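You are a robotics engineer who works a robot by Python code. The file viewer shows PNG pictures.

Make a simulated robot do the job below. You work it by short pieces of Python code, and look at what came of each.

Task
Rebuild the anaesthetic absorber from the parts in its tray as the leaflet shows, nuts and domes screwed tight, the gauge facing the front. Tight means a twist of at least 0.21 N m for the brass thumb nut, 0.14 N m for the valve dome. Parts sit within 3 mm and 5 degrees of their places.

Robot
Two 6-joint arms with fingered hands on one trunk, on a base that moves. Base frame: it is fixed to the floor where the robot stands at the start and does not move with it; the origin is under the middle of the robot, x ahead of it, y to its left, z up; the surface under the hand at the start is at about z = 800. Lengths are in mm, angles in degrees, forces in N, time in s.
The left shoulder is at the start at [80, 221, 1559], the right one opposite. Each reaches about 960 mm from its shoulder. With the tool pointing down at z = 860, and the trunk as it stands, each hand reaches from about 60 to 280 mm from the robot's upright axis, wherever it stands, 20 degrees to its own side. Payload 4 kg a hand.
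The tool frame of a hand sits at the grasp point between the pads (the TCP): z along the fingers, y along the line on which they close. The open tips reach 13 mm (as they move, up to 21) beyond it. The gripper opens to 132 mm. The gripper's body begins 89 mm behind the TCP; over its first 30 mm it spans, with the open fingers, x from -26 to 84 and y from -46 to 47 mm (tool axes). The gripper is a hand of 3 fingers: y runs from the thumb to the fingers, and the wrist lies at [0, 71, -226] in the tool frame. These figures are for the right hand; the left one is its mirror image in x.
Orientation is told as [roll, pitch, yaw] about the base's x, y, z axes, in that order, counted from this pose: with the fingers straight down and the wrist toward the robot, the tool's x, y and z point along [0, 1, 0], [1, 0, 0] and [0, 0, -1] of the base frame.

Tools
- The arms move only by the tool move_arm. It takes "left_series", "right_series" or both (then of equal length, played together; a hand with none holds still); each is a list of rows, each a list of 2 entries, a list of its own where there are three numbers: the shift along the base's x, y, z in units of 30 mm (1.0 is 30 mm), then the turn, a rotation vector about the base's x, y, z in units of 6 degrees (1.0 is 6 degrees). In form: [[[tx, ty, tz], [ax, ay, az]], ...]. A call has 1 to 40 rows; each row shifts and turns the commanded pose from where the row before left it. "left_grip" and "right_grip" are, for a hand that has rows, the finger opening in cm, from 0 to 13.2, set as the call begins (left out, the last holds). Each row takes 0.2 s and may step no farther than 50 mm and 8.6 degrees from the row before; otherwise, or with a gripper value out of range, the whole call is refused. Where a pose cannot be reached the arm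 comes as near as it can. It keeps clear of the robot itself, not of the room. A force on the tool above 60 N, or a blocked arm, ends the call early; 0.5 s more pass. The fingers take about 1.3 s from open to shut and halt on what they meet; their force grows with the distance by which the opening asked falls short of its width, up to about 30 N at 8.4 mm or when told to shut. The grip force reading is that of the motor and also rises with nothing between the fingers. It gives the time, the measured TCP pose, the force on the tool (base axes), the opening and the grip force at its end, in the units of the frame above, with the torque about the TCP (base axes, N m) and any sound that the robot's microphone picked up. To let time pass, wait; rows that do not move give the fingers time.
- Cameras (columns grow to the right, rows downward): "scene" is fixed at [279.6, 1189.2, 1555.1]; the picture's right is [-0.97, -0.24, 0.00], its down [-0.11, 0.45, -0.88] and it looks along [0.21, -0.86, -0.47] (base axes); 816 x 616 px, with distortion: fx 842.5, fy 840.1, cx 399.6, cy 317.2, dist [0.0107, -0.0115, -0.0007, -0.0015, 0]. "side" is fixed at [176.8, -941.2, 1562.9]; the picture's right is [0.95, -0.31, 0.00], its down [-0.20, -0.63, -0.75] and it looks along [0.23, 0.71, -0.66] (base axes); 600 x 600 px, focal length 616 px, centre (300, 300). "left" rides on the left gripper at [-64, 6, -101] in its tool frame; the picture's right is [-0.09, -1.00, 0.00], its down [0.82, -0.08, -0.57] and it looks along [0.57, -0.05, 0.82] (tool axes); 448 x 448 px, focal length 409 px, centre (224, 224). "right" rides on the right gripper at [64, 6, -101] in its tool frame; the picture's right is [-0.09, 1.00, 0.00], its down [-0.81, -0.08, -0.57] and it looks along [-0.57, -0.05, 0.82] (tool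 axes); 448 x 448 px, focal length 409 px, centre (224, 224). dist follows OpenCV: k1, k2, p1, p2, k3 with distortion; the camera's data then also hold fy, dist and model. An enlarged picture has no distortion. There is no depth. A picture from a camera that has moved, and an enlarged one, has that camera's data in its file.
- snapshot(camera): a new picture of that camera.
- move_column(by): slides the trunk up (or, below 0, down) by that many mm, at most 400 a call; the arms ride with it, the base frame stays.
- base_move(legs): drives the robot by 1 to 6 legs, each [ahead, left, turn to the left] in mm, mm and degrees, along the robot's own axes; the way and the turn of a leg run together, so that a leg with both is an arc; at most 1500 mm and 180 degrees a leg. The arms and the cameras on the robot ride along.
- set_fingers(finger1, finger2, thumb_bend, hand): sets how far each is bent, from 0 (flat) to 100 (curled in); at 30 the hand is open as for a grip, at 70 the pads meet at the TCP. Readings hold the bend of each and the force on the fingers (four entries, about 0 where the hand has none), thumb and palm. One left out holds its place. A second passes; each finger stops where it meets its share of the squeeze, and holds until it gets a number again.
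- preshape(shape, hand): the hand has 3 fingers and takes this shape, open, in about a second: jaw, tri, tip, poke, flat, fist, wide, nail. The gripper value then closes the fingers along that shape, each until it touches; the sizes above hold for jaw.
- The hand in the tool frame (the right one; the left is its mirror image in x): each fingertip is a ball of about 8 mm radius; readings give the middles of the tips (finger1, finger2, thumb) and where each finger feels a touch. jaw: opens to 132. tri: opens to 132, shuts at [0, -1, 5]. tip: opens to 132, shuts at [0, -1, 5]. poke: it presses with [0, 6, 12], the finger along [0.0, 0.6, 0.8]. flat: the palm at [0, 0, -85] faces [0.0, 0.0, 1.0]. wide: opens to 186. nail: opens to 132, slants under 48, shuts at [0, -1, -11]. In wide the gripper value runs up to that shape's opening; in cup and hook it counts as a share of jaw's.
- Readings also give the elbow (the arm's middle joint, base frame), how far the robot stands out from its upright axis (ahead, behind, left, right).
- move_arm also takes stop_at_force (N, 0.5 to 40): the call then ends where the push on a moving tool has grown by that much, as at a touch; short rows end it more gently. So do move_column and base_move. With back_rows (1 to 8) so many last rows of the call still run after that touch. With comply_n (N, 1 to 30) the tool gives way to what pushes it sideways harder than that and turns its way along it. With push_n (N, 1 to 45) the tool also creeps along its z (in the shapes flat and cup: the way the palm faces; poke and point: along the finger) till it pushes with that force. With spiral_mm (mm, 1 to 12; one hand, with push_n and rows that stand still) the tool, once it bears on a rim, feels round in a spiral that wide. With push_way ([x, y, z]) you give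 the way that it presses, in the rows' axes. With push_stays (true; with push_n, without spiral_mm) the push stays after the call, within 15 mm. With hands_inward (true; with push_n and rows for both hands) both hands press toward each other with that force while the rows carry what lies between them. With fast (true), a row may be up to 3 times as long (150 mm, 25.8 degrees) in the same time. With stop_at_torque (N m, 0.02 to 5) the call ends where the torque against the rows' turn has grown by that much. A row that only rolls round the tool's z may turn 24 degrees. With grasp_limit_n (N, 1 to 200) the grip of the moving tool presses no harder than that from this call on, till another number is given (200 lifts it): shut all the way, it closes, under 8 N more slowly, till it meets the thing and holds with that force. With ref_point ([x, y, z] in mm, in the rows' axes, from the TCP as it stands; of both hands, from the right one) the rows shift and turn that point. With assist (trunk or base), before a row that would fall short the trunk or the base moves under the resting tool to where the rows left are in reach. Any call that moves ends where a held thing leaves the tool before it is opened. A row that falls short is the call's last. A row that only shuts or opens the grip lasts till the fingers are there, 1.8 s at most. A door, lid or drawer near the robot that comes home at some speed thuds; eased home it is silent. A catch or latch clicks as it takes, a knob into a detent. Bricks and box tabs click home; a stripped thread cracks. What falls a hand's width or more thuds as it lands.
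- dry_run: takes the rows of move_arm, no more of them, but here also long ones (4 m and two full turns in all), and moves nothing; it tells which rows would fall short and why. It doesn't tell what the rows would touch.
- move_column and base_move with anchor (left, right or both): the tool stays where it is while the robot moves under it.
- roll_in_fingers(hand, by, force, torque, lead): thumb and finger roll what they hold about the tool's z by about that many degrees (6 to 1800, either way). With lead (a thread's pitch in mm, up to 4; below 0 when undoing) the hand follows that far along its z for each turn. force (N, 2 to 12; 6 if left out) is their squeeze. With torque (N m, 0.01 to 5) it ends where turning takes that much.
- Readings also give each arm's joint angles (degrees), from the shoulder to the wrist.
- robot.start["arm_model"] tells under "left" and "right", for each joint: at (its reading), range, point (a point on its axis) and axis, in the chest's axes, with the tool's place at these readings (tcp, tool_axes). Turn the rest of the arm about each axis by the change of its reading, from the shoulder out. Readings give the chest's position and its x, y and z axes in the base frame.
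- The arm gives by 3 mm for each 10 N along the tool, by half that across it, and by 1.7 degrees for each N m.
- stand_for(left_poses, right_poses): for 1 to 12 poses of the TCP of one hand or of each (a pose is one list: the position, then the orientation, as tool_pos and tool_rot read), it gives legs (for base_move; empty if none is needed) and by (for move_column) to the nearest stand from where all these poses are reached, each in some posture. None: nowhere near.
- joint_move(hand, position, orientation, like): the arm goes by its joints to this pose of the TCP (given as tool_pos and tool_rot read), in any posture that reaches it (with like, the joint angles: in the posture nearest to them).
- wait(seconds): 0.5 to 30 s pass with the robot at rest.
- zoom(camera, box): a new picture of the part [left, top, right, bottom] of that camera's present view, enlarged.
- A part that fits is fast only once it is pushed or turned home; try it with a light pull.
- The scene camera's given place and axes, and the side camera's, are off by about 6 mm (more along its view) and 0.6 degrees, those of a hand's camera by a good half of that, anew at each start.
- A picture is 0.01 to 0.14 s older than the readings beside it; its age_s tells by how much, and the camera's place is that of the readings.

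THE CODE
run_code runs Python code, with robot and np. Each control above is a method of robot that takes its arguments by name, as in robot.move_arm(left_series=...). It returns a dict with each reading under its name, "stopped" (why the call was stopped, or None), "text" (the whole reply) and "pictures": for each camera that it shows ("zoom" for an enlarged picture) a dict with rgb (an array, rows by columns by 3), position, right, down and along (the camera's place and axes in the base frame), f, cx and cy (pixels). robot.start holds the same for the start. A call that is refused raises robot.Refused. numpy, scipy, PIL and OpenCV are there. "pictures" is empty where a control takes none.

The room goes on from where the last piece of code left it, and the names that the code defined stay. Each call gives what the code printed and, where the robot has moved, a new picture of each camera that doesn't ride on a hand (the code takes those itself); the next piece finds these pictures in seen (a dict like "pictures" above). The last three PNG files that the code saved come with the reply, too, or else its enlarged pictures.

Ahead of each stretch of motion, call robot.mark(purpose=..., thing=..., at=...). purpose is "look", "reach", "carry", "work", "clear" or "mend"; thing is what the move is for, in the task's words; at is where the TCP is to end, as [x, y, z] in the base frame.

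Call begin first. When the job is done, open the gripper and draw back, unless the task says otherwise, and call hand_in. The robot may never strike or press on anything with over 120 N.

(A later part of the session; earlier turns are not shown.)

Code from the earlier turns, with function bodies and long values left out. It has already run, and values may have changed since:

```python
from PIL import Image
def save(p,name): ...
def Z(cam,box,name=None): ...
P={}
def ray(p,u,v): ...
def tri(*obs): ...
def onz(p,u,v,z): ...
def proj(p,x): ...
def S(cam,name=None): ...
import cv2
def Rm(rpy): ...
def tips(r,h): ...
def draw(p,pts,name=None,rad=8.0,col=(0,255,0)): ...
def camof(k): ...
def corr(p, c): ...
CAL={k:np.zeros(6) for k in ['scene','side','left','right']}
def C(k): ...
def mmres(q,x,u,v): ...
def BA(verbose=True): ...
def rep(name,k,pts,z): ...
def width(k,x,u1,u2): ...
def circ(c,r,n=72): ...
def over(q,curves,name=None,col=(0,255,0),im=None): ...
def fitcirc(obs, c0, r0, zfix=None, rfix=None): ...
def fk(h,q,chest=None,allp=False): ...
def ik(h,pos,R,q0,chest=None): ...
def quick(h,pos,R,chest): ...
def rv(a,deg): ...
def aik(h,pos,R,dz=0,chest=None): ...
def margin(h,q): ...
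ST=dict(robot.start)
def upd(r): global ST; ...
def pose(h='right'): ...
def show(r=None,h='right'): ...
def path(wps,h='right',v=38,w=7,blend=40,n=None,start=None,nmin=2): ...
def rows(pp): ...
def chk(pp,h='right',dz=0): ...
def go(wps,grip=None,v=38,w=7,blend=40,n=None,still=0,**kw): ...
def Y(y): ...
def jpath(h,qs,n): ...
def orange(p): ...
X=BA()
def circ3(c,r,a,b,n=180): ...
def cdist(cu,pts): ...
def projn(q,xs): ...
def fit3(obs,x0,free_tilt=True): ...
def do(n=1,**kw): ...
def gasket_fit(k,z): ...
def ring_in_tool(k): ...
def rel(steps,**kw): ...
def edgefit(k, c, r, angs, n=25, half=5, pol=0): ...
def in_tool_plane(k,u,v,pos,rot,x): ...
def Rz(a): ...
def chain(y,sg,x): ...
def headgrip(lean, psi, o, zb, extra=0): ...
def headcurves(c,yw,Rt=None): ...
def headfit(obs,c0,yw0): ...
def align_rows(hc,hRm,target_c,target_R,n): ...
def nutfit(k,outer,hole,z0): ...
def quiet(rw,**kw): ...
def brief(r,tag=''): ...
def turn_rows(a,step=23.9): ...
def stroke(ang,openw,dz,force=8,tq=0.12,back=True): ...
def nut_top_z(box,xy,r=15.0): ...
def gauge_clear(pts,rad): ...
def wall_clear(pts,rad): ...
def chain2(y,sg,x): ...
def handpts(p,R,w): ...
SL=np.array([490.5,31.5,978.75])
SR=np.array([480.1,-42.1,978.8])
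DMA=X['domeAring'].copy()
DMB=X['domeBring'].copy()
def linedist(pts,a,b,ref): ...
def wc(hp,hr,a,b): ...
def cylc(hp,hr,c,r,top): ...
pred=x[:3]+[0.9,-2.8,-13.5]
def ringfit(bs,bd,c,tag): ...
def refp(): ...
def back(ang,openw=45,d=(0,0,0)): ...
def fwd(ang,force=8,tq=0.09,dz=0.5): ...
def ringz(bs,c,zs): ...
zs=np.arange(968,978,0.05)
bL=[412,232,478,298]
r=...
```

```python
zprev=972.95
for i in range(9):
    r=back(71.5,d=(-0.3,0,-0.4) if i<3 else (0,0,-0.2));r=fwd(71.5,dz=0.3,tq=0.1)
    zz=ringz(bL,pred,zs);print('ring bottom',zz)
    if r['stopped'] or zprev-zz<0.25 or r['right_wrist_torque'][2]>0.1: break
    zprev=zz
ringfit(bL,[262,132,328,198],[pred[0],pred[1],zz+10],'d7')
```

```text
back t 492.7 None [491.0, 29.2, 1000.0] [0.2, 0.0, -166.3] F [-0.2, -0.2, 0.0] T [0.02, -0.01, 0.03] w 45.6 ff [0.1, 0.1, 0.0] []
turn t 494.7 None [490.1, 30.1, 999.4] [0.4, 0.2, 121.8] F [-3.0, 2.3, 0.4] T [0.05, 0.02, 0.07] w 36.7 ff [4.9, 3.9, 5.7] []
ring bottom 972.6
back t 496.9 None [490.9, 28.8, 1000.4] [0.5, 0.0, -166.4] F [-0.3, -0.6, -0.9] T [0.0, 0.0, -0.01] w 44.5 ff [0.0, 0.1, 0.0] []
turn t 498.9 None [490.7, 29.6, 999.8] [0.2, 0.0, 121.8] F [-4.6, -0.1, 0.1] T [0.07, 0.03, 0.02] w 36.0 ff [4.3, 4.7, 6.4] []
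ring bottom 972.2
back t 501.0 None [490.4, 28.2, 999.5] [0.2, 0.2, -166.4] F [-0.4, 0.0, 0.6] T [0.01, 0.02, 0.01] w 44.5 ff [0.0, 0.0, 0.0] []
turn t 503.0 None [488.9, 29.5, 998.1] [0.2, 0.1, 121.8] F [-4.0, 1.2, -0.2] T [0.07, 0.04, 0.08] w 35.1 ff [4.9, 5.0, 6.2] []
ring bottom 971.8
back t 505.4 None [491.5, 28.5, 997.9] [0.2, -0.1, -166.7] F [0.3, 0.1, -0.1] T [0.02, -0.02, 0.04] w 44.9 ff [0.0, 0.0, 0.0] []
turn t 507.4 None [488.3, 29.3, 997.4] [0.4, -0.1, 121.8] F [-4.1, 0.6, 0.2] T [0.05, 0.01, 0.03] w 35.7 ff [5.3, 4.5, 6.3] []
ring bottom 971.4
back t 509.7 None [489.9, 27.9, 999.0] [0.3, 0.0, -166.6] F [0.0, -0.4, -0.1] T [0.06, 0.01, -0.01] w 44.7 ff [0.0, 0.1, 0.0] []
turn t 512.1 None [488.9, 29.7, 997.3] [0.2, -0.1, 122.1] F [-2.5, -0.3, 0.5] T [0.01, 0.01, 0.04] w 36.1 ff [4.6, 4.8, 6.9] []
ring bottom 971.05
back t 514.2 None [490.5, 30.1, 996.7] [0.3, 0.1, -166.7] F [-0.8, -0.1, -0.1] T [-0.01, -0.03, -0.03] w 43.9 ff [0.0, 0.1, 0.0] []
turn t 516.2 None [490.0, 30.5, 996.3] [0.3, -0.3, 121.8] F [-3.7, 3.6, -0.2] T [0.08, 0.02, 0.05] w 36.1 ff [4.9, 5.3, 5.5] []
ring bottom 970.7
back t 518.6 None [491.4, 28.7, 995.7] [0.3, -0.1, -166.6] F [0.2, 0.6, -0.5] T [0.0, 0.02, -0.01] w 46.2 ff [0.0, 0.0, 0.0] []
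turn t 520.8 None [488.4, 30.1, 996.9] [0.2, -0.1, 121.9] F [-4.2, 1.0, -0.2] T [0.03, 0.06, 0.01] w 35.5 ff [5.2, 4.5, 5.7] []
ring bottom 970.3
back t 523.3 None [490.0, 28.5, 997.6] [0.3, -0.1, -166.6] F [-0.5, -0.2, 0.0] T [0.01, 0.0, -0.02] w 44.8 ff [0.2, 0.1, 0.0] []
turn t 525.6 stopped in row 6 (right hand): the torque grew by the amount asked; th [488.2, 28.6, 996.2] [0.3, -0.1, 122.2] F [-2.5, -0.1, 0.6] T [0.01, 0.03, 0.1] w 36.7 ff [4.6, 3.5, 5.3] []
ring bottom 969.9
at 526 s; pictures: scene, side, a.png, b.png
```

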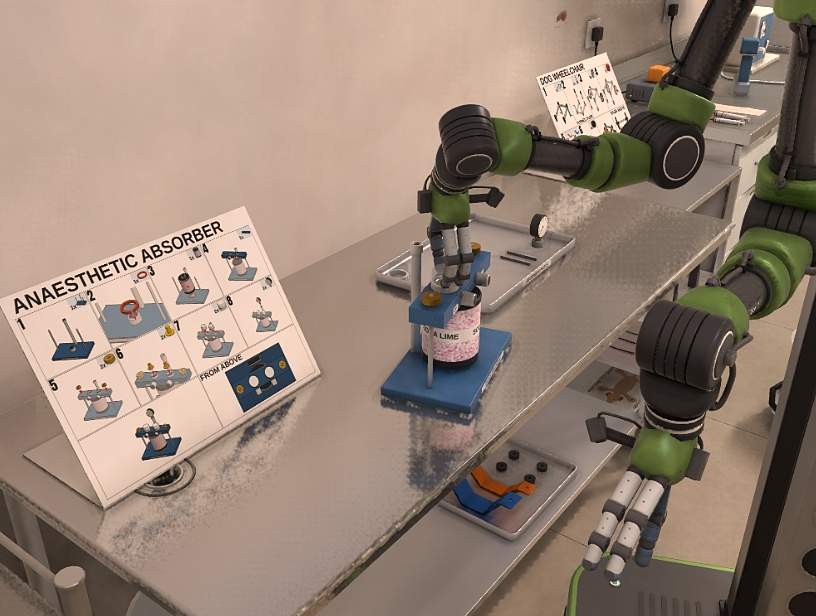

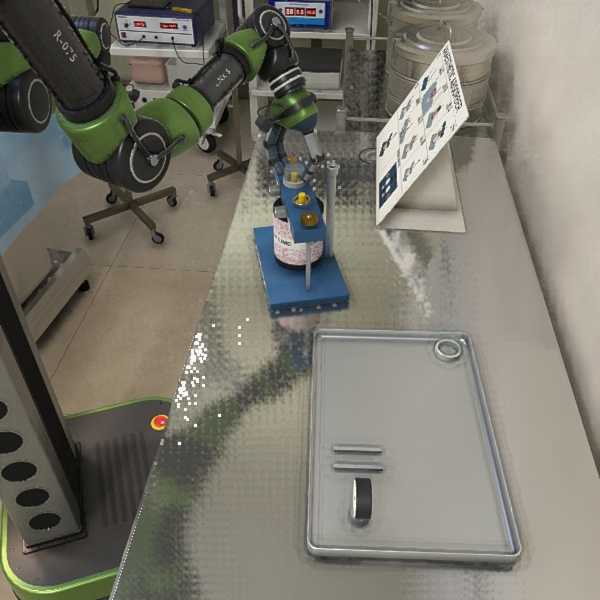

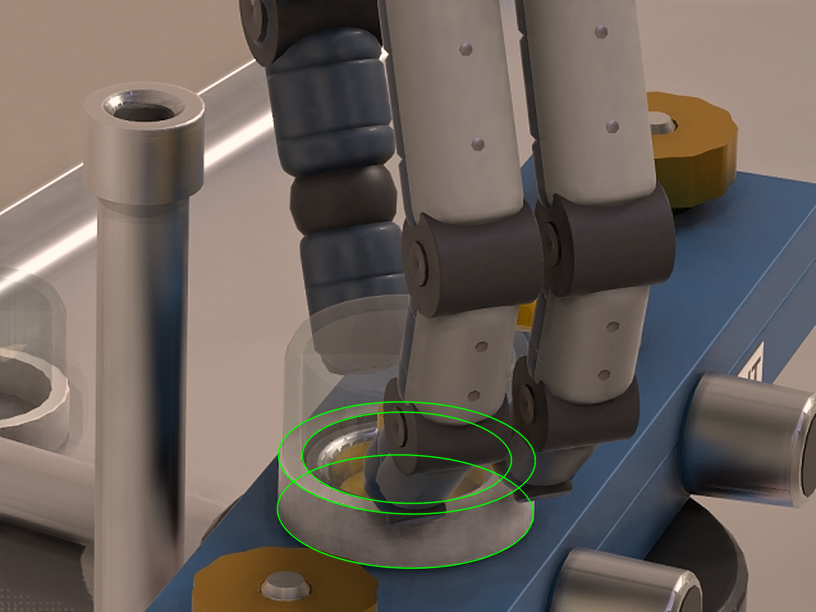

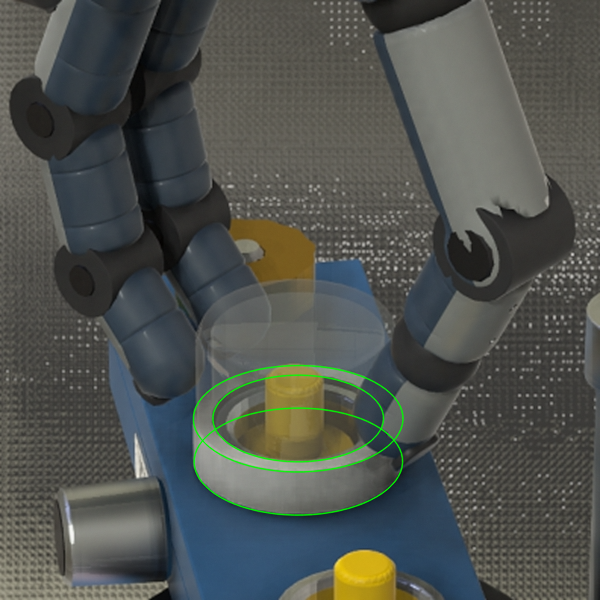

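```python
r=back(64,d=(0,0.3,0.6))
r=quiet([(0,0,0)]*6,grip=0,grasp_limit_n=14);brief(r,'grip')
T0=r['right_wrist_torque'][2]
r=quiet([(0,0,0,0,0,-4)]*15,stop_at_torque=max(0.08,0.17-T0),ref_point=refp());brief(r,'tight')
print(ringz(bL,pred,zs))
```

```text
back t 527.8 None [488.5, 28.7, 996.1] [-0.1, 0.1, -173.6] F [0.6, 0.4, 0.0] T [0.0, 0.02, -0.01] w 44.8 ff [0.0, 0.0, 0.2] []
grip t 529.8 None [490.6, 28.1, 994.4] [0.1, -0.2, -173.6] F [0.2, -0.5, 0.4] T [-0.01, 0.02, 0.01] w 36.6 ff [5.6, 6.5, 12.9] []
tight t 531.0 stopped in row 4 (right hand): the torque grew by the amount asked; th [490.4, 28.0, 994.4] [0.0, -0.2, 177.6] F [0.2, -1.0, -0.2] T [0.02, 0.08, -0.03] w 36.5 ff [6.4, 6.5, 12.5] []
969.8
at 531 s; pictures: scene, side, 552_zoom.png
```

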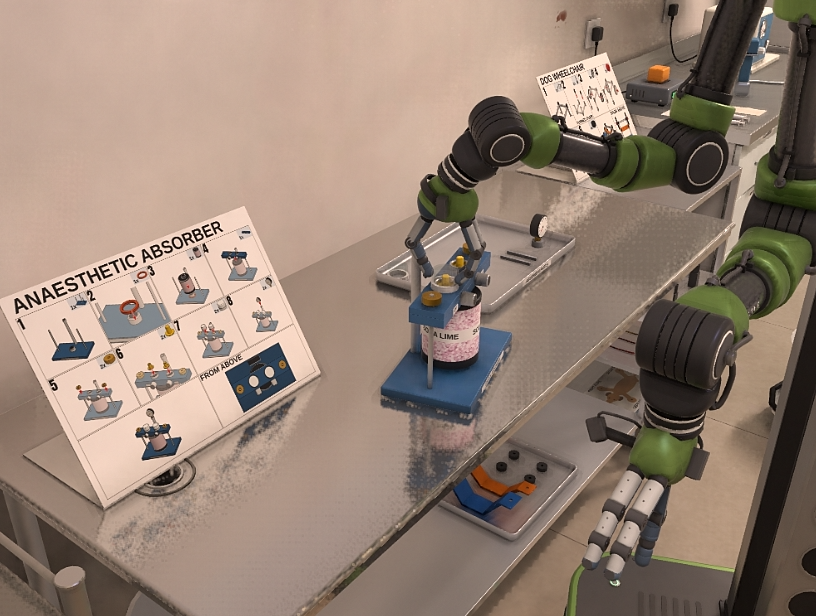

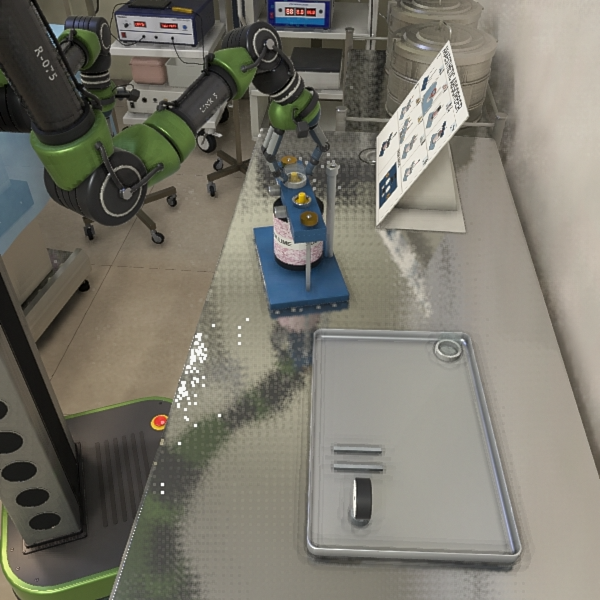

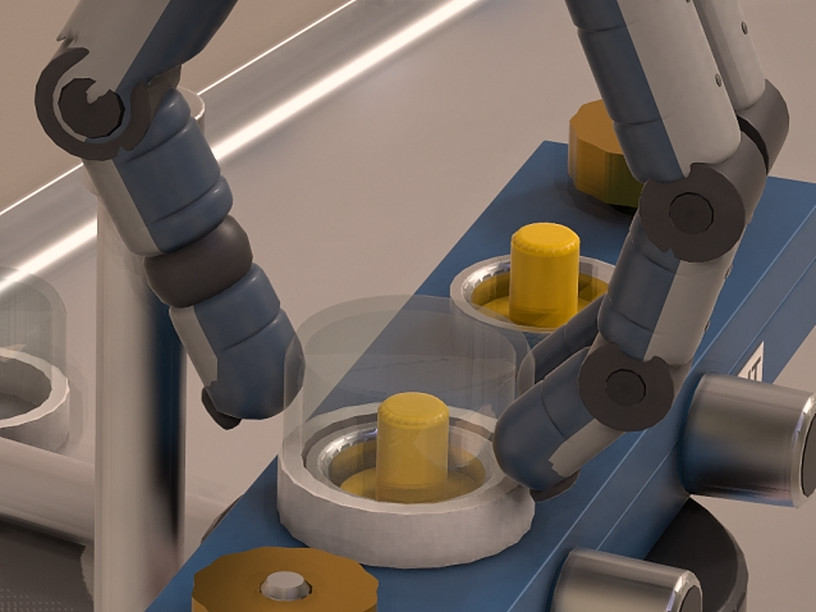

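```python
def finish(target,step=2.5,nmax=10):
    for i in range(nmax):
        r=quiet([(0,0,0,0,0,-step)],stop_at_torque=0.3);brief(r,'step')
        if r['right_wrist_torque'][2]>=target or r['stopped'] or any('crack' in l for l in r['text'].split('\n')): break
    return r
r=finish(0.22)
print(r['text'])
```

```text
step t 531.5 None [490.2, 28.0, 994.3] [0.0, -0.3, 175.3] F [-0.4, -2.0, 0.1] T [0.01, -0.01, 0.16] w 36.5 ff [6.8, 6.3, 11.0] []
step t 532.1 None [490.2, 28.0, 994.3] [0.0, -0.1, 172.9] F [-1.6, -1.4, 0.3] T [0.02, 0.06, 0.21] w 36.2 ff [7.1, 6.4, 10.6] []
step t 532.6 None [490.1, 28.0, 994.4] [0.0, -0.2, 170.7] F [-0.6, -2.2, -0.5] T [0.02, 0.06, 0.26] w 36.3 ff [6.7, 6.5, 10.6] []
t: 532.6
left_tool_pos: [206.4, 503.1, 916.9]
left_tool_rot: [0.1, -34.8, 65.9]
left_wrist_force: [0.5, 0.3, 0.7]
left_wrist_torque: [0.0, 0.02, 0.0]
left_grip_width: 131.9
left_grasp_force: 0.1
left_shape: jaw
left_bend: [30.0, 30.0, 30.0]
left_finger forces: [0.0, 0.0, 0.0, 0.1, 0.0, 0.1]
left_fingertips: [[-12.0, 73.7, 5.0], [12.3, 73.7, 4.8], [-0.5, -74.7, 3.8]]
left_joint angles: [66.0, -22.0, 0.0, 116.9, -0.1, -100.2, 0.0]
left_elbow: [36.3, 126.7, 1149.1]
right_tool_pos: [490.1, 28.0, 994.4]
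right_tool_rot: [0.0, -0.2, 170.7]
right_wrist_force: [-0.6, -2.2, -0.5]
right_wrist_torque: [0.02, 0.06, 0.26]
right_grip_width: 36.3
right_grasp_force: 13.7
right_shape: tip
right_bend: [61.0, 60.0, 57.0]
right_finger forces: [6.7, 6.5, 0.0, 0.0, 10.6, 0.0]
right_fingertips: [[11.3, 21.8, 4.5], [-11.8, 24.1, 4.9], [0.4, -28.3, 2.6]]
right_touch: [[9.4, 16.8, 5.0], [-9.9, 18.5, 4.8], [-0.8, -21.7, 3.4]]
right_joint angles: [-37.6, 8.3, 0.0, 100.6, -28.3, -80.4, -135.6]
right_elbow: [155.0, -167.0, 1146.0]
right joints allow a turn about the tool's z of: [60.0, -30.0]
trunk travel left (down, up): [-765.0, 75.0]
robot x, y, heading: [2.4, 0.1, 0.1]
stands out: [559.0, 290.0, 581.0, 321.0]
chest position: [2.6, 0.0, 1512.5]
chest axes: [[1.0, 0.0, -0.0012], [0.0, 1.0, -0.0005], [0.0012, 0.0005, 1.0]]
at 533 s; pictures: scene, side
```

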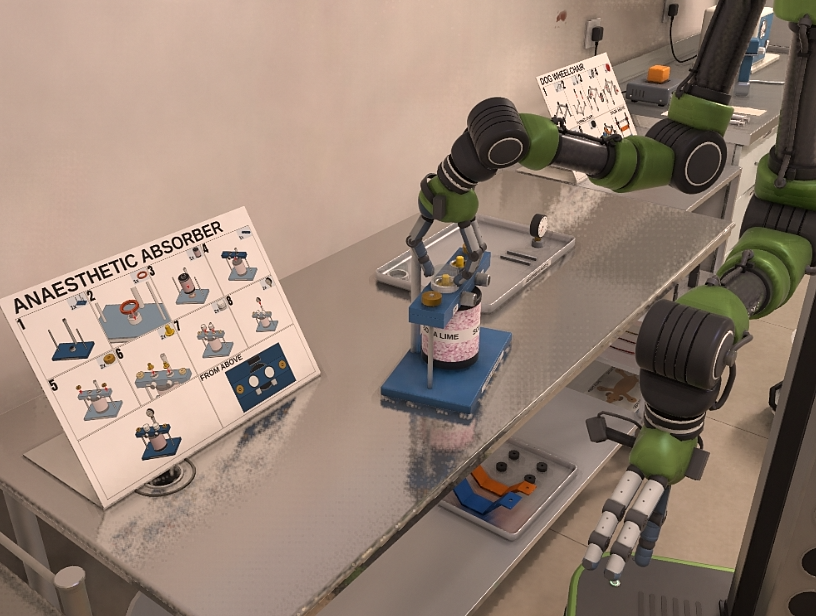

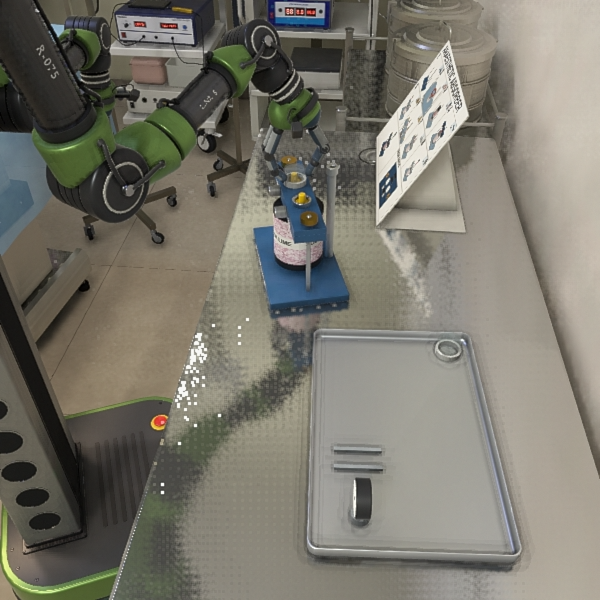

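```python
d=np.array([np.cos(np.radians(143)),np.sin(np.radians(143)),0])
tg=np.array([DMB[0],DMB[1],833])+1.0*d
p,R=pose()
wps=[(p+[0,0,56],Y(170)),([492,-70,1052],Y(163)),([590,-260,1000],Y(148)),([tg[0],tg[1],910],Y(143)),([tg[0],tg[1],862],Y(143))]
chk(path(wps,blend=30))
P['sd_b0']=Z('side',[415,315,485,385],'a.png')
q=C('sd_b0');over(q,[circ(DMB,21.5),circ(DMB,17.5)],'a.png')
```

```text
n 16 margins [35, 33, 29, 26, 26, 27, 27, 25, 24, 23, 23, 24, 26, 28, 31, 34, 35] max joint step 10.4 end q [   6.05   24.21    0.     55.18  -26.81  -47.06 -136.31]
at 533 s; pictures: a.png
```

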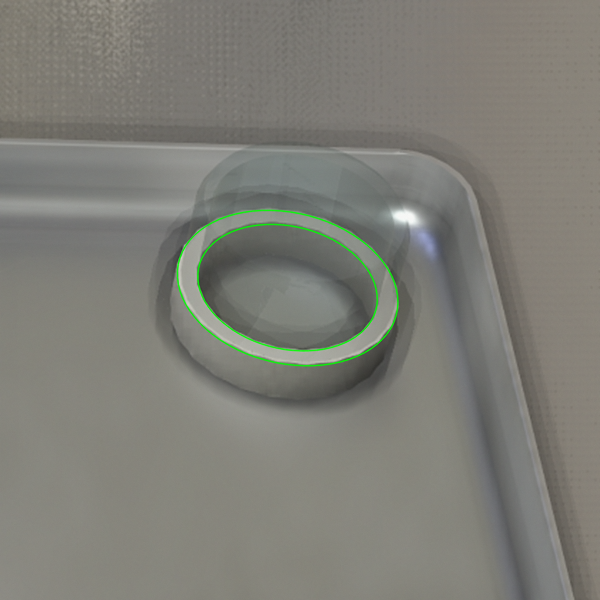

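```python
robot.mark(purpose='clear',thing='valve dome',at=[490,29,1050])
r=quiet([(0,0,0)]*2+[(0,0,3)],grip=46);brief(r)
robot.mark(purpose='reach',thing='valve dome',at=[float(tg[0]),float(tg[1]),833])
p,R=pose();wps[0]=(p+[0,0,54],Y(170))
r=go(wps,blend=30,v=36,still=1)
P['sd_b1']=Z('side',[400,290,500,390],'a.png')
P['R_b1']=robot.snapshot(camera='right')['pictures']['right'];save(P['R_b1'],'b.png')
P['sc_b1']=Z('scene',[370,225,440,295],'c.png')
```

```text
t 534.2 None [489.6, 28.9, 998.3] [0.1, -0.2, 170.3] F [-0.2, 0.2, 0.4] T [0.01, 0.02, 0.01] w 45.4 ff [0.1, 0.1, 0.1] []
t 538.1 stop: None | pos [649.9, -315.4, 862.0] rot [-0.3, 0.0, 142.9] F [0.0, 0.1, 0.8] T [-0.02, -0.04, 0.03] w 45.6 gf 0.1 ff [0.1, 0.1, 0.0, 0.0, 0.0, 0.1] tips [[12.1, 31.2, 5.2], [-12.3, 30.6, 5.3], [-0.6, -31.9, 3.6]] q [6.1, 23.3, 0.0, 57.3, -26.2, -47.7, -136.7] chest [1.9, 0.3, 1512.7]
    ["right joints allow a turn about the tool's z of: [60.0, -20.0]"]
at 538 s; pictures: scene, side, a.png, b.png, c.png
```

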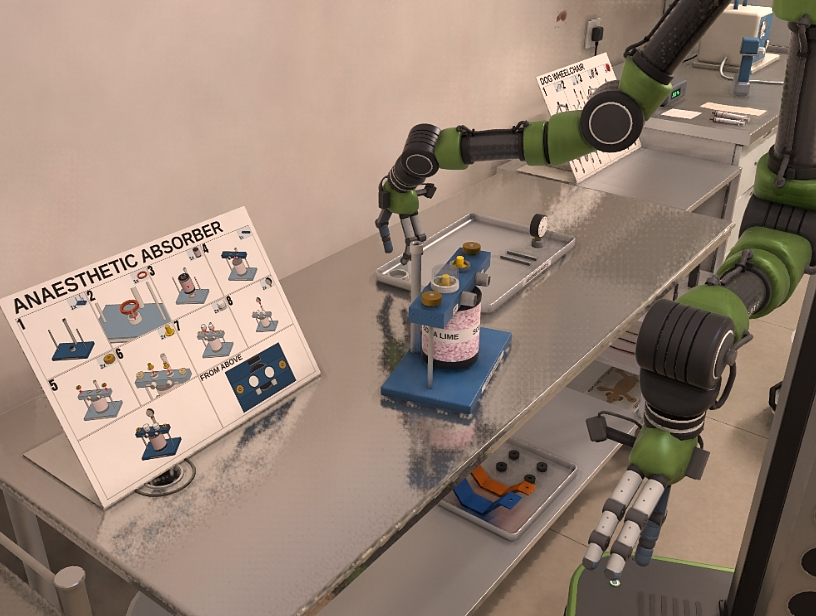

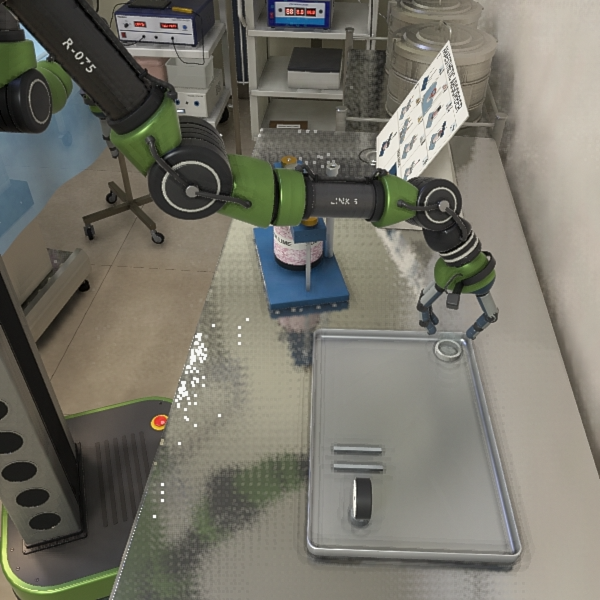

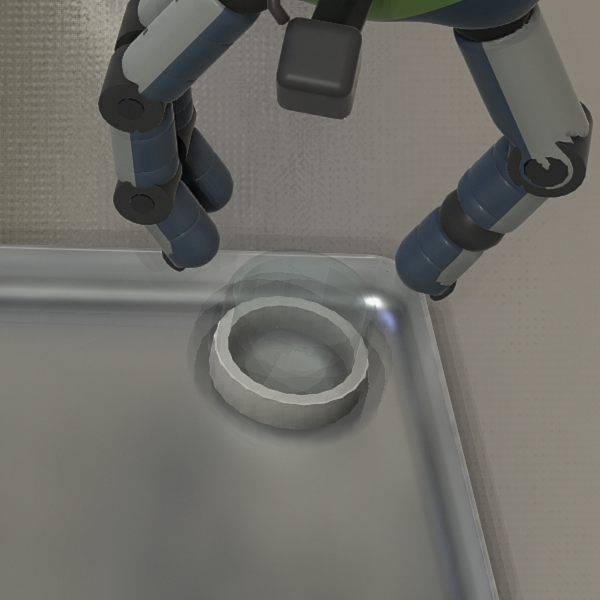

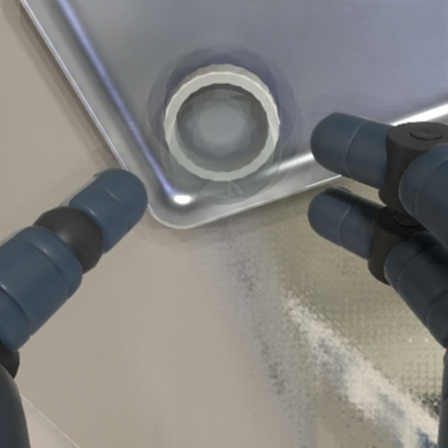

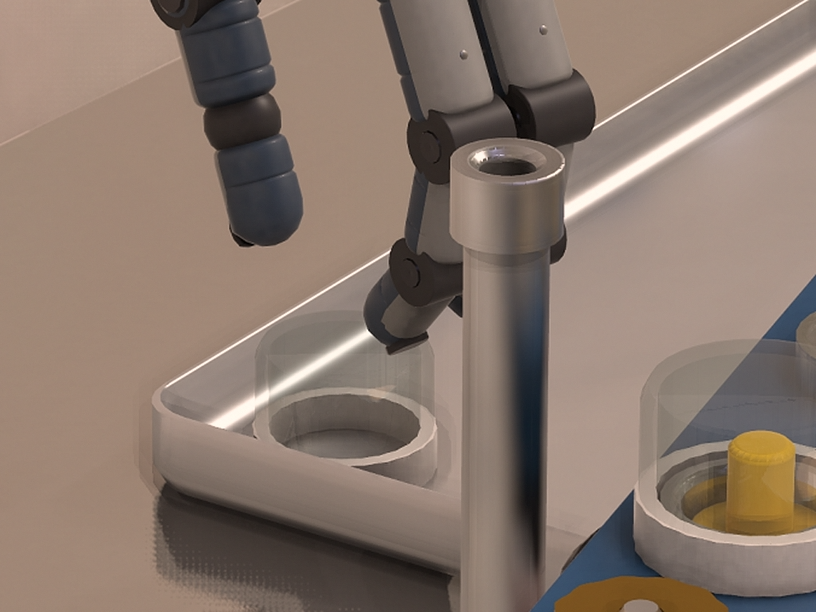

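```python
cs,cd=C('sc_b1'),C('sd_b1')
th=tri((cs,265,208),(cd,424,265));print('thumb',th)
f1=tri((cs,399,315),(cd,206,186));print('finger far',f1)
T=np.array(tips(ST,'right'));print(T)
q=C('R_b1')
x,e=fit3([(q,17.5,np.array([(175,125),(268,128),(222,83),(222,170),(189,95),(256,97),(189,157),(255,158)],float))],DMB,free_tilt=False);print(x,e)
p,R=pose();print('ring in tool',R.T@(x[:3]-p))
over(q,[circ(x[:3],17.5),circ(x[:3],21.5)],'a.png')
im=Image.open('a.png').crop((110,20,350,260)).resize((720,720),Image.LANCZOS);im.save('a.png')
qa=C('Rn0');xa,ea=fit3([(qa,17.5,np.array([(174,162),(284,165),(230,113),(230,213),(191,126),(270,129),(190,198),(268,200)],float))],DMA,free_tilt=False)
print('A ring in tool',Rm([-0.3,0.1,136.9]).T@(xa[:3]-np.array([590.9,-299.7,834.9])),ea)
```

```text
thumb (array([ 675.31, -335.71,  858.52]), [0.7531564024599109, 0.7531564024599752])
finger far (array([ 632.75, -288.4 ,  857.51]), [0.4457169280686876, 0.44571692806869434])
[[ 617.73 -306.21  856.74]
 [ 632.93 -287.11  856.76]
 [ 675.72 -334.15  858.4 ]]
[ 651.55 -316.99  814.36   -0.      0.  ] 0.1343459349694841
ring in tool [ 0.52 -2.28 47.64]
A ring in tool [ 0.44  0.76 19.  ] 0.16527339940355248
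at 538 s; pictures: a.png
```

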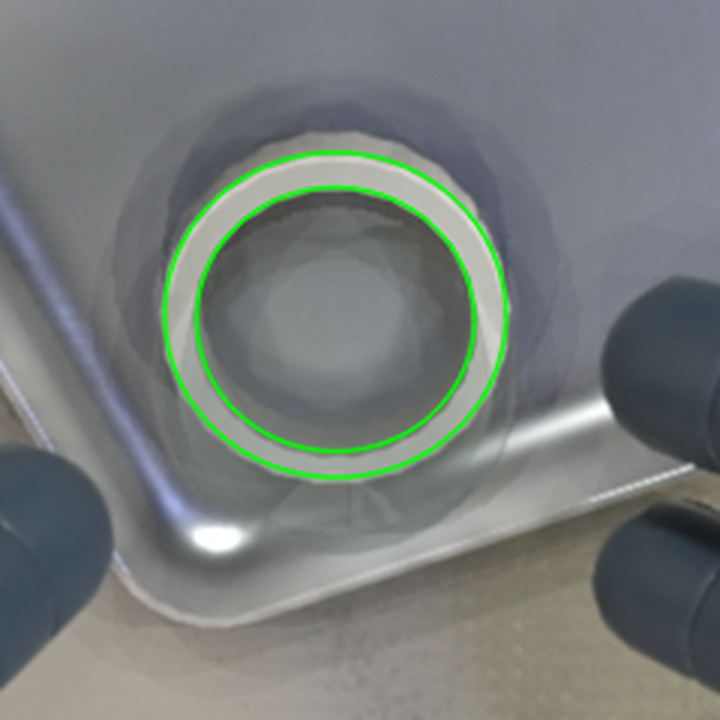

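```python
r=rel([(0.9,-0.5,-5)]+[(0,0,-5)]*4+[(0,0,-3.5)],stop_at_force=3)
P['sd_b2']=Z('side',[400,300,500,400],'a.png')
P['R_b2']=robot.snapshot(camera='right')['pictures']['right'];save(P['R_b2'],'b.png')
```

```text
t 539.7 stop: None | pos [650.4, -317.6, 833.1] rot [-0.3, 0.1, 142.9] F [0.4, -0.7, -0.2] T [-0.01, -0.02, 0.03] w 45.6 gf 0.0 ff [0.0, 0.1, 0.0, 0.1, 0.1, 0.1] tips [[12.1, 31.2, 5.2], [-12.3, 30.6, 5.3], [-0.6, -31.9, 3.6]] q [6.1, 25.7, 0.0, 48.4, -29.3, -42.0, -132.5] chest [2.1, 0.2, 1512.7]
    ["right joints allow a turn about the tool's z of: [40.0, -20.0]"]
at 540 s; pictures: scene, side, a.png, b.png
```

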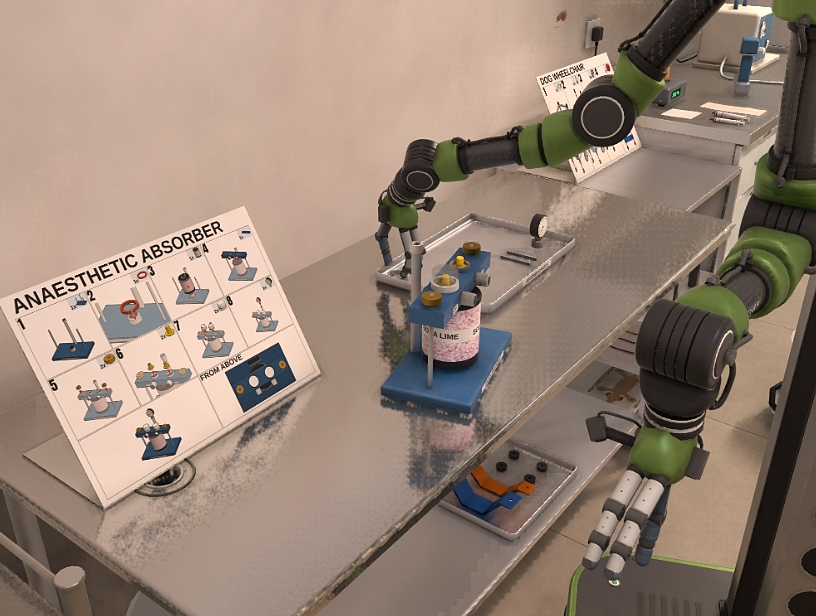

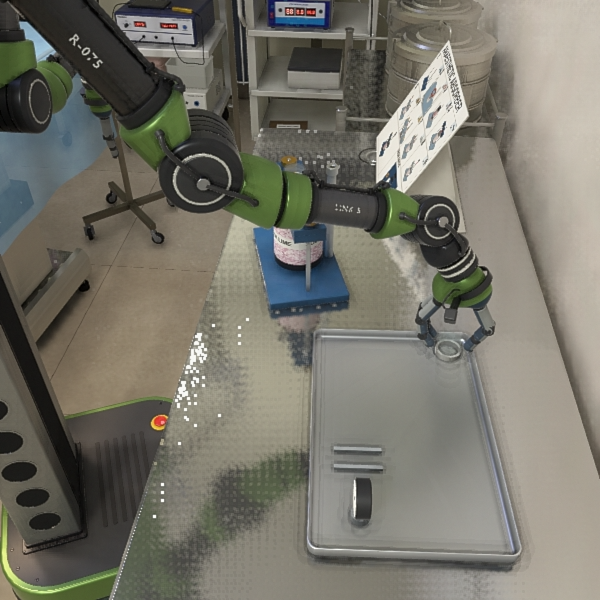

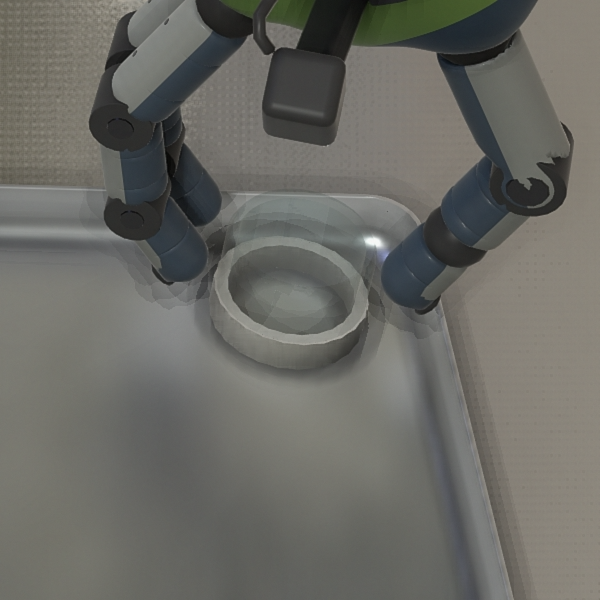

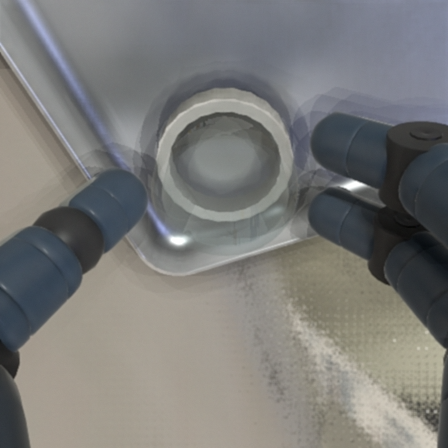

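```python
r=rel([(0,0,-0.7)]+[(0,0,0)]*6,grip=0,grasp_limit_n=10)
P['R_b3']=Z('right',[110,50,350,290],'a.png')
for yw in (118.5,125,180,187,190,193):
    for z in (996,1004,1020):
        hp,hr=handpts(np.array([SR[0],SR[1],z]),Y(yw),45)
        print(yw,z,'post',round(cylc(hp,hr,X['post'],10.5,1018.6),1),'domeL',round(cylc(hp,hr,SL,21,1001.5),1),'nutR',round(cylc(hp,hr,X['rodRtop'],17,984),1),int(margin('right',aik('right',[SR[0],SR[1],z],Y(yw),0,ST['chest position']))))
```

```text
t 541.8 stop: None | pos [651.2, -318.8, 833.3] rot [-0.3, 0.1, 143.0] F [0.0, 0.1, 0.2] T [0.01, 0.02, -0.01] w 36.2 gf 9.8 ff [4.5, 4.7, 0.0, 0.0, 9.4, 0.0] tips [[11.9, 25.8, 5.2], [-12.2, 25.3, 5.4], [0.4, -26.4, 3.4]] q [6.1, 25.8, 0.0, 48.1, -29.4, -41.7, -132.4] chest [2.1, 0.2, 1512.7]
    ["right joints allow a turn about the tool's z of: [40.0, -20.0]"]
118.5 996 post 51.3 domeL 9.0 nutR 17.5 8
118.5 1004 post 51.3 domeL 11.5 nutR 20.8 7
118.5 1020 post 51.3 domeL 17.5 nutR 31.4 5
125 996 post 52.4 domeL 12.1 nutR 20.6 12
125 1004 post 52.4 domeL 14.0 nutR 23.5 11
125 1020 post 52.4 domeL 19.1 nutR 33.5 9
180 996 post 14.2 domeL 43.9 nutR 30.3 19
180 1004 post 16.6 domeL 43.9 nutR 32.5 18
180 1020 post 21.9 domeL 45.7 nutR 40.7 18
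187 996 post 10.1 domeL 42.7 nutR 26.3 11
187 1004 post 13.1 domeL 42.7 nutR 28.8 11
187 1020 post 19.3 domeL 44.5 nutR 37.7 10
190 996 post 8.7 domeL 41.1 nutR 24.7 8
190 1004 post 11.9 domeL 41.1 nutR 27.3 7
190 1020 post 18.4 domeL 43.0 nutR 36.4 7
193 996 post 7.6 domeL 39.5 nutR 23.0 4
193 1004 post 10.9 domeL 39.5 nutR 25.8 4
193 1020 post 17.7 domeL 41.4 nutR 35.2 4
at 542 s; pictures: scene, side, a.png
```

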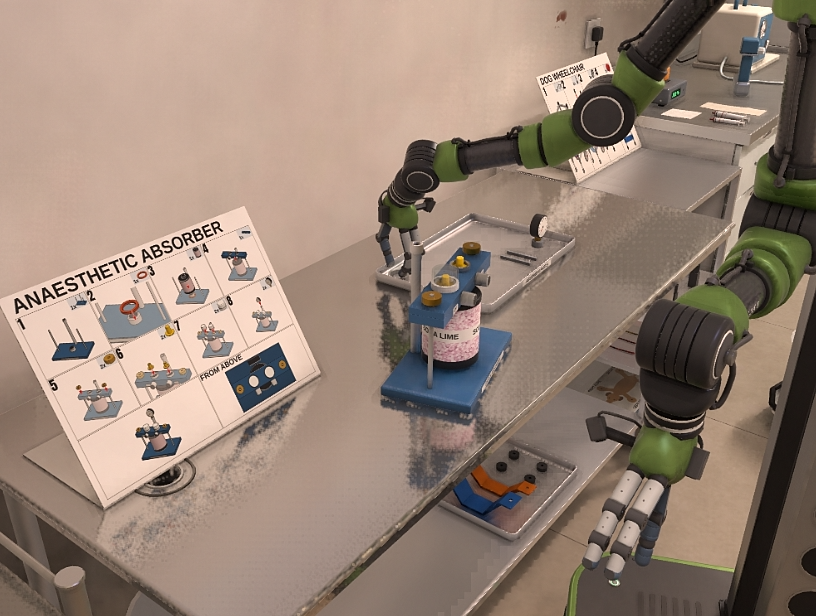

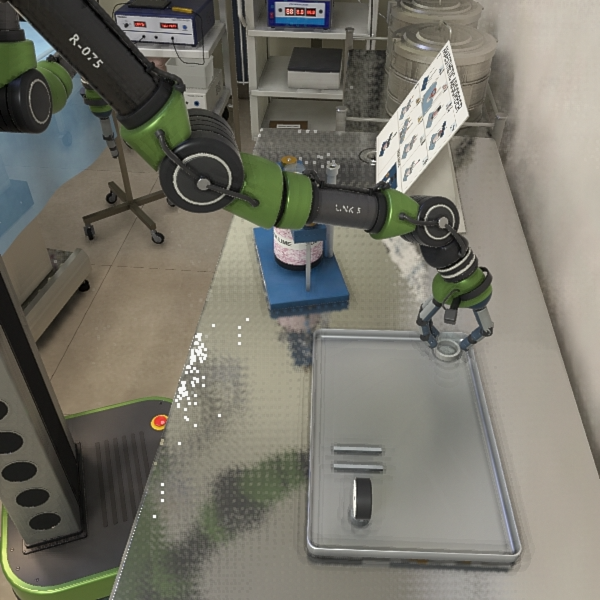

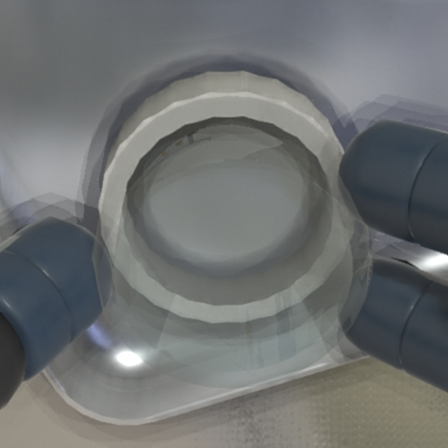

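```python
p,R=pose()
wps=[(p+[0,0,70],Y(144)),([530,-220,1045],Y(165)),([481,-43,1045],Y(188)),([481,-43,1020],Y(190))]
chk(path(wps,blend=30))
robot.mark(purpose='carry',thing='valve dome',at=[481,-43,1004])
r=go(wps,blend=30,v=36,still=1)
bR=[427,215,493,281];bRd=[269,152,335,218]
P['sc_e1']=Z('scene',bR,'a.png')
P['sd_e1']=Z('side',bRd,'b.png')
```

```text
n 15 margins [39, 37, 33, 29, 22, 18, 14, 11, 8, 7, 7, 8, 8, 7, 7, 7] max joint step 10.9 end q [ -26.21    0.78    0.    113.47  -10.59  -75.75 -164.74]
t 545.7 stop: None | pos [483.1, -41.1, 1020.8] rot [0.2, -0.1, -170.2] F [-0.4, 0.5, 0.1] T [-0.02, -0.02, 0.02] w 36.0 gf 10.6 ff [4.6, 4.7, 0.1, 0.1, 9.1, 0.0] tips [[12.8, 25.1, 5.7], [-12.2, 25.3, 5.4], [0.4, -26.4, 3.4]] q [-26.7, 1.0, 0.0, 113.7, -11.1, -76.1, -164.2] chest [0.9, 0.1, 1513.3]
    ["right joints allow a turn about the tool's z of: [80.0, 0.0]"]
at 546 s; pictures: scene, side, a.png, b.png
```

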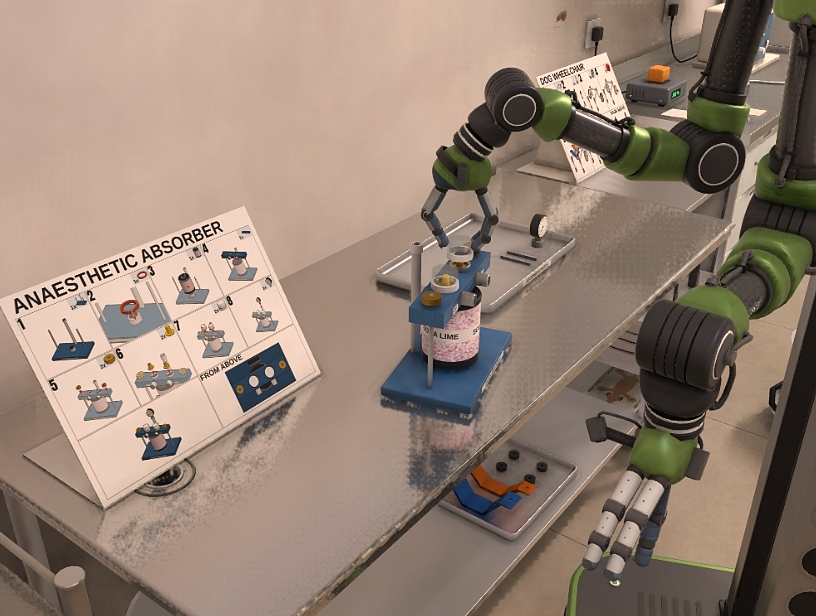

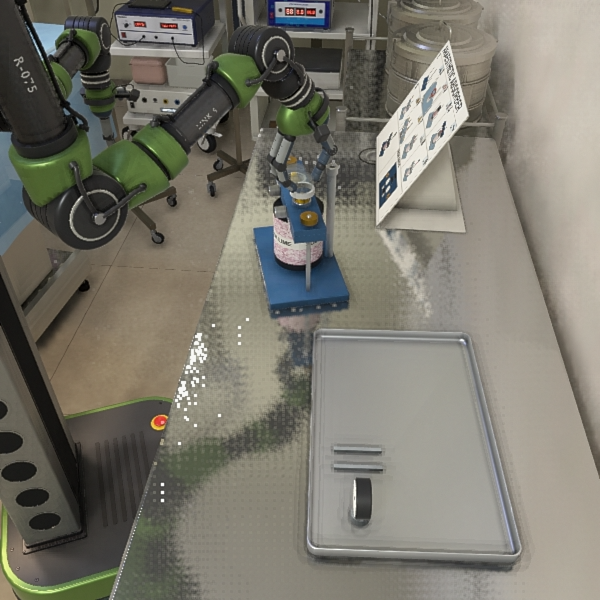

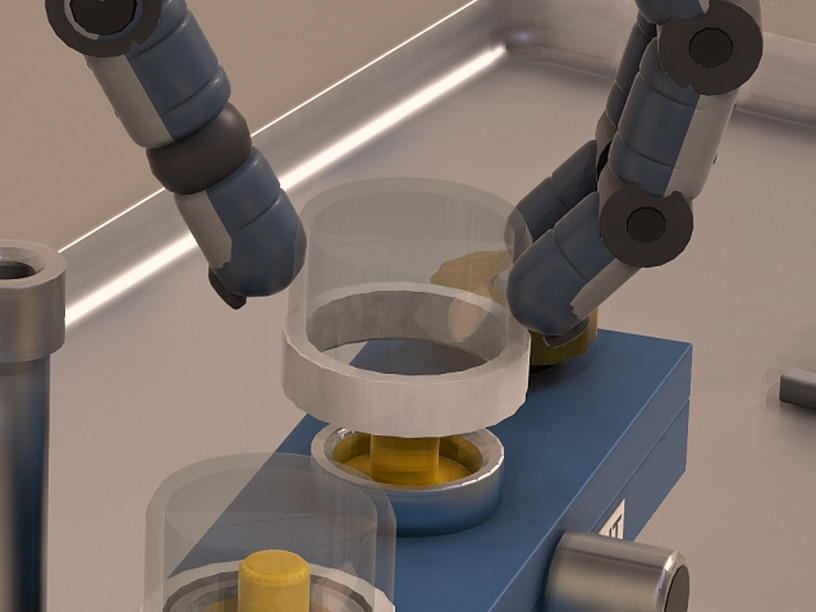

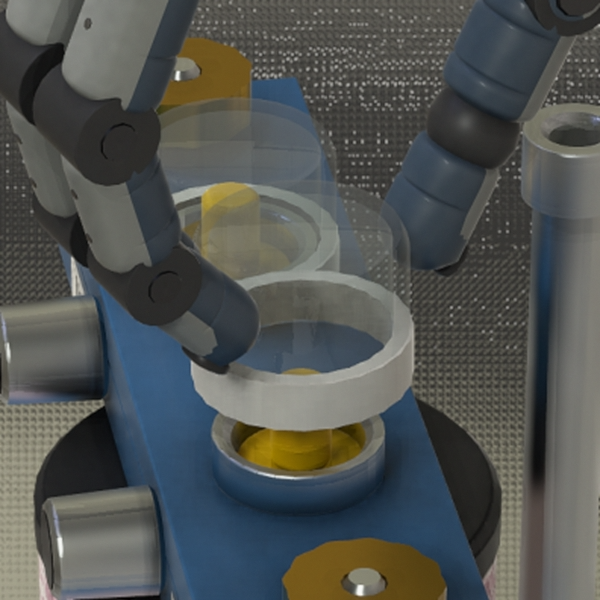

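```python
cs,cd=C('sc_e1'),C('sd_e1')
x,e=fit3([(cs,17.5,np.array([(305,331),(406,291),(406,376),(340,299),(350,367),(470,364)],float)),(cs,21.5,np.array([(281,334),(530,339),(406,386),(406,282)],float)),
          (cd,17.5,np.array([(392,327),(305,279),(305,375),(352,363),(355,290)],float)),(cd,21.5,np.array([(414,330),(305,269),(305,387),(365,374)],float))],[481,-41,1003])
print(x,e)
x2,e2=fit3([(cs,17,np.array([(310.5,448),(505,451),(408,491),(345,481),(470,482)],float)),(cd,17,np.array([(211,435),(386,433),(298,483),(248,474),(350,471)],float))],[480,-42,979],free_tilt=False)
print(x2,e2)
for k,q,n in (('s',cs,'a.png'),('d',cd,'b.png')):
    im=over(q,[circ3(x[:3],17.5,x[3],x[4]),circ3(x[:3],21.5,x[3],x[4]),circ3(x[:3]-[0,0,10],21.5,x[3],x[4])])
    over(q,[circ(x2[:3],17)],n,col=(255,0,0),im=im)
```

```text
[ 481.17  -40.77 1001.39   -0.46   -0.53] 0.2346874676047656
[480.1  -42.4  978.29   0.    -0.  ] 0.18768112728319017
at 546 s; pictures: a.png, b.png
```

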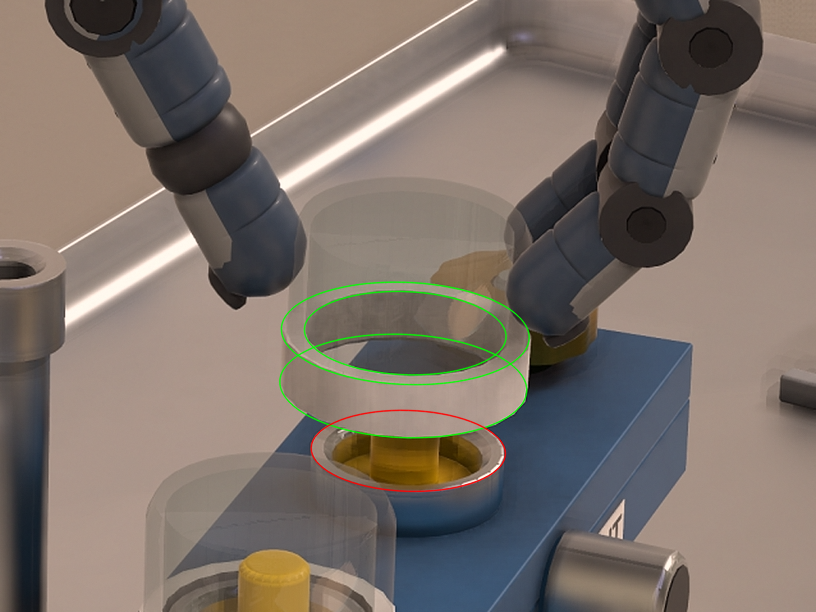

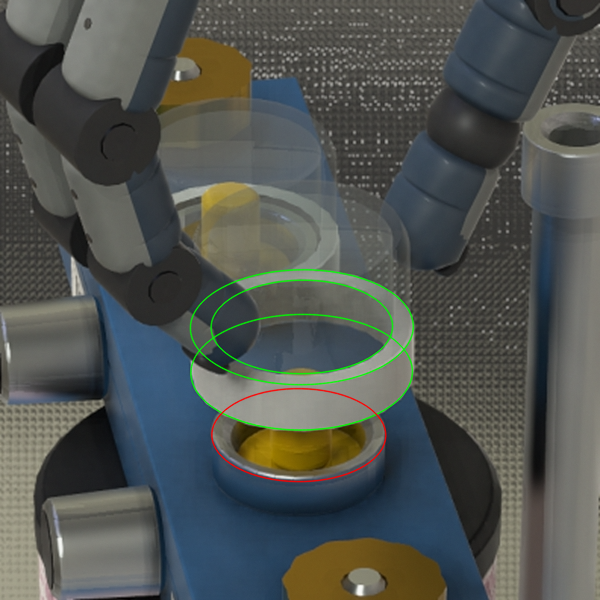

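```python
r=rel([(-0.7,-1.0,-4.5),(-0.35,-0.6,-4.5),(0,0,-2.5)]+[(0,0,-1.5)]*6,stop_at_force=3)
cR=np.array([480.1,-42.3,978.5])
ringfit(bR,bRd,[cR[0],cR[1],986],'e2')
print(ringz(bR,cR,np.arange(972,982,0.05)))
```

```text
t 547.8 stop: stopped in row 8 (right hand): the force on the tool changed by as much as was asked; the commanded pose now lies on the row's line, as far along as the tool got | pos [481.2, -42.7, 1005.2] rot [0.1, -0.1, -170.2] F [0.3, -0.5, -0.1] T [-0.03, 0.03, 0.0] w 35.4 gf 9.8 ff [4.7, 4.9, 0.1, 0.0, 9.0, 0.1] tips [[12.8, 25.1, 5.7], [-12.5, 25.3, 4.7], [0.7, -25.5, 4.0]] q [-26.7, 0.1, 0.0, 112.0, -11.2, -73.7, -163.7] chest [1.1, 0.0, 1513.3]
    ["right joints allow a turn about the tool's z of: [80.0, 0.0]", "stopped in row 8 (right hand): the force on the tool changed by as much as was asked; the commanded pose now lies on the row's line, as far along as the tool got"]
975.6
at 548 s; pictures: scene, side, a.png, b.png
```

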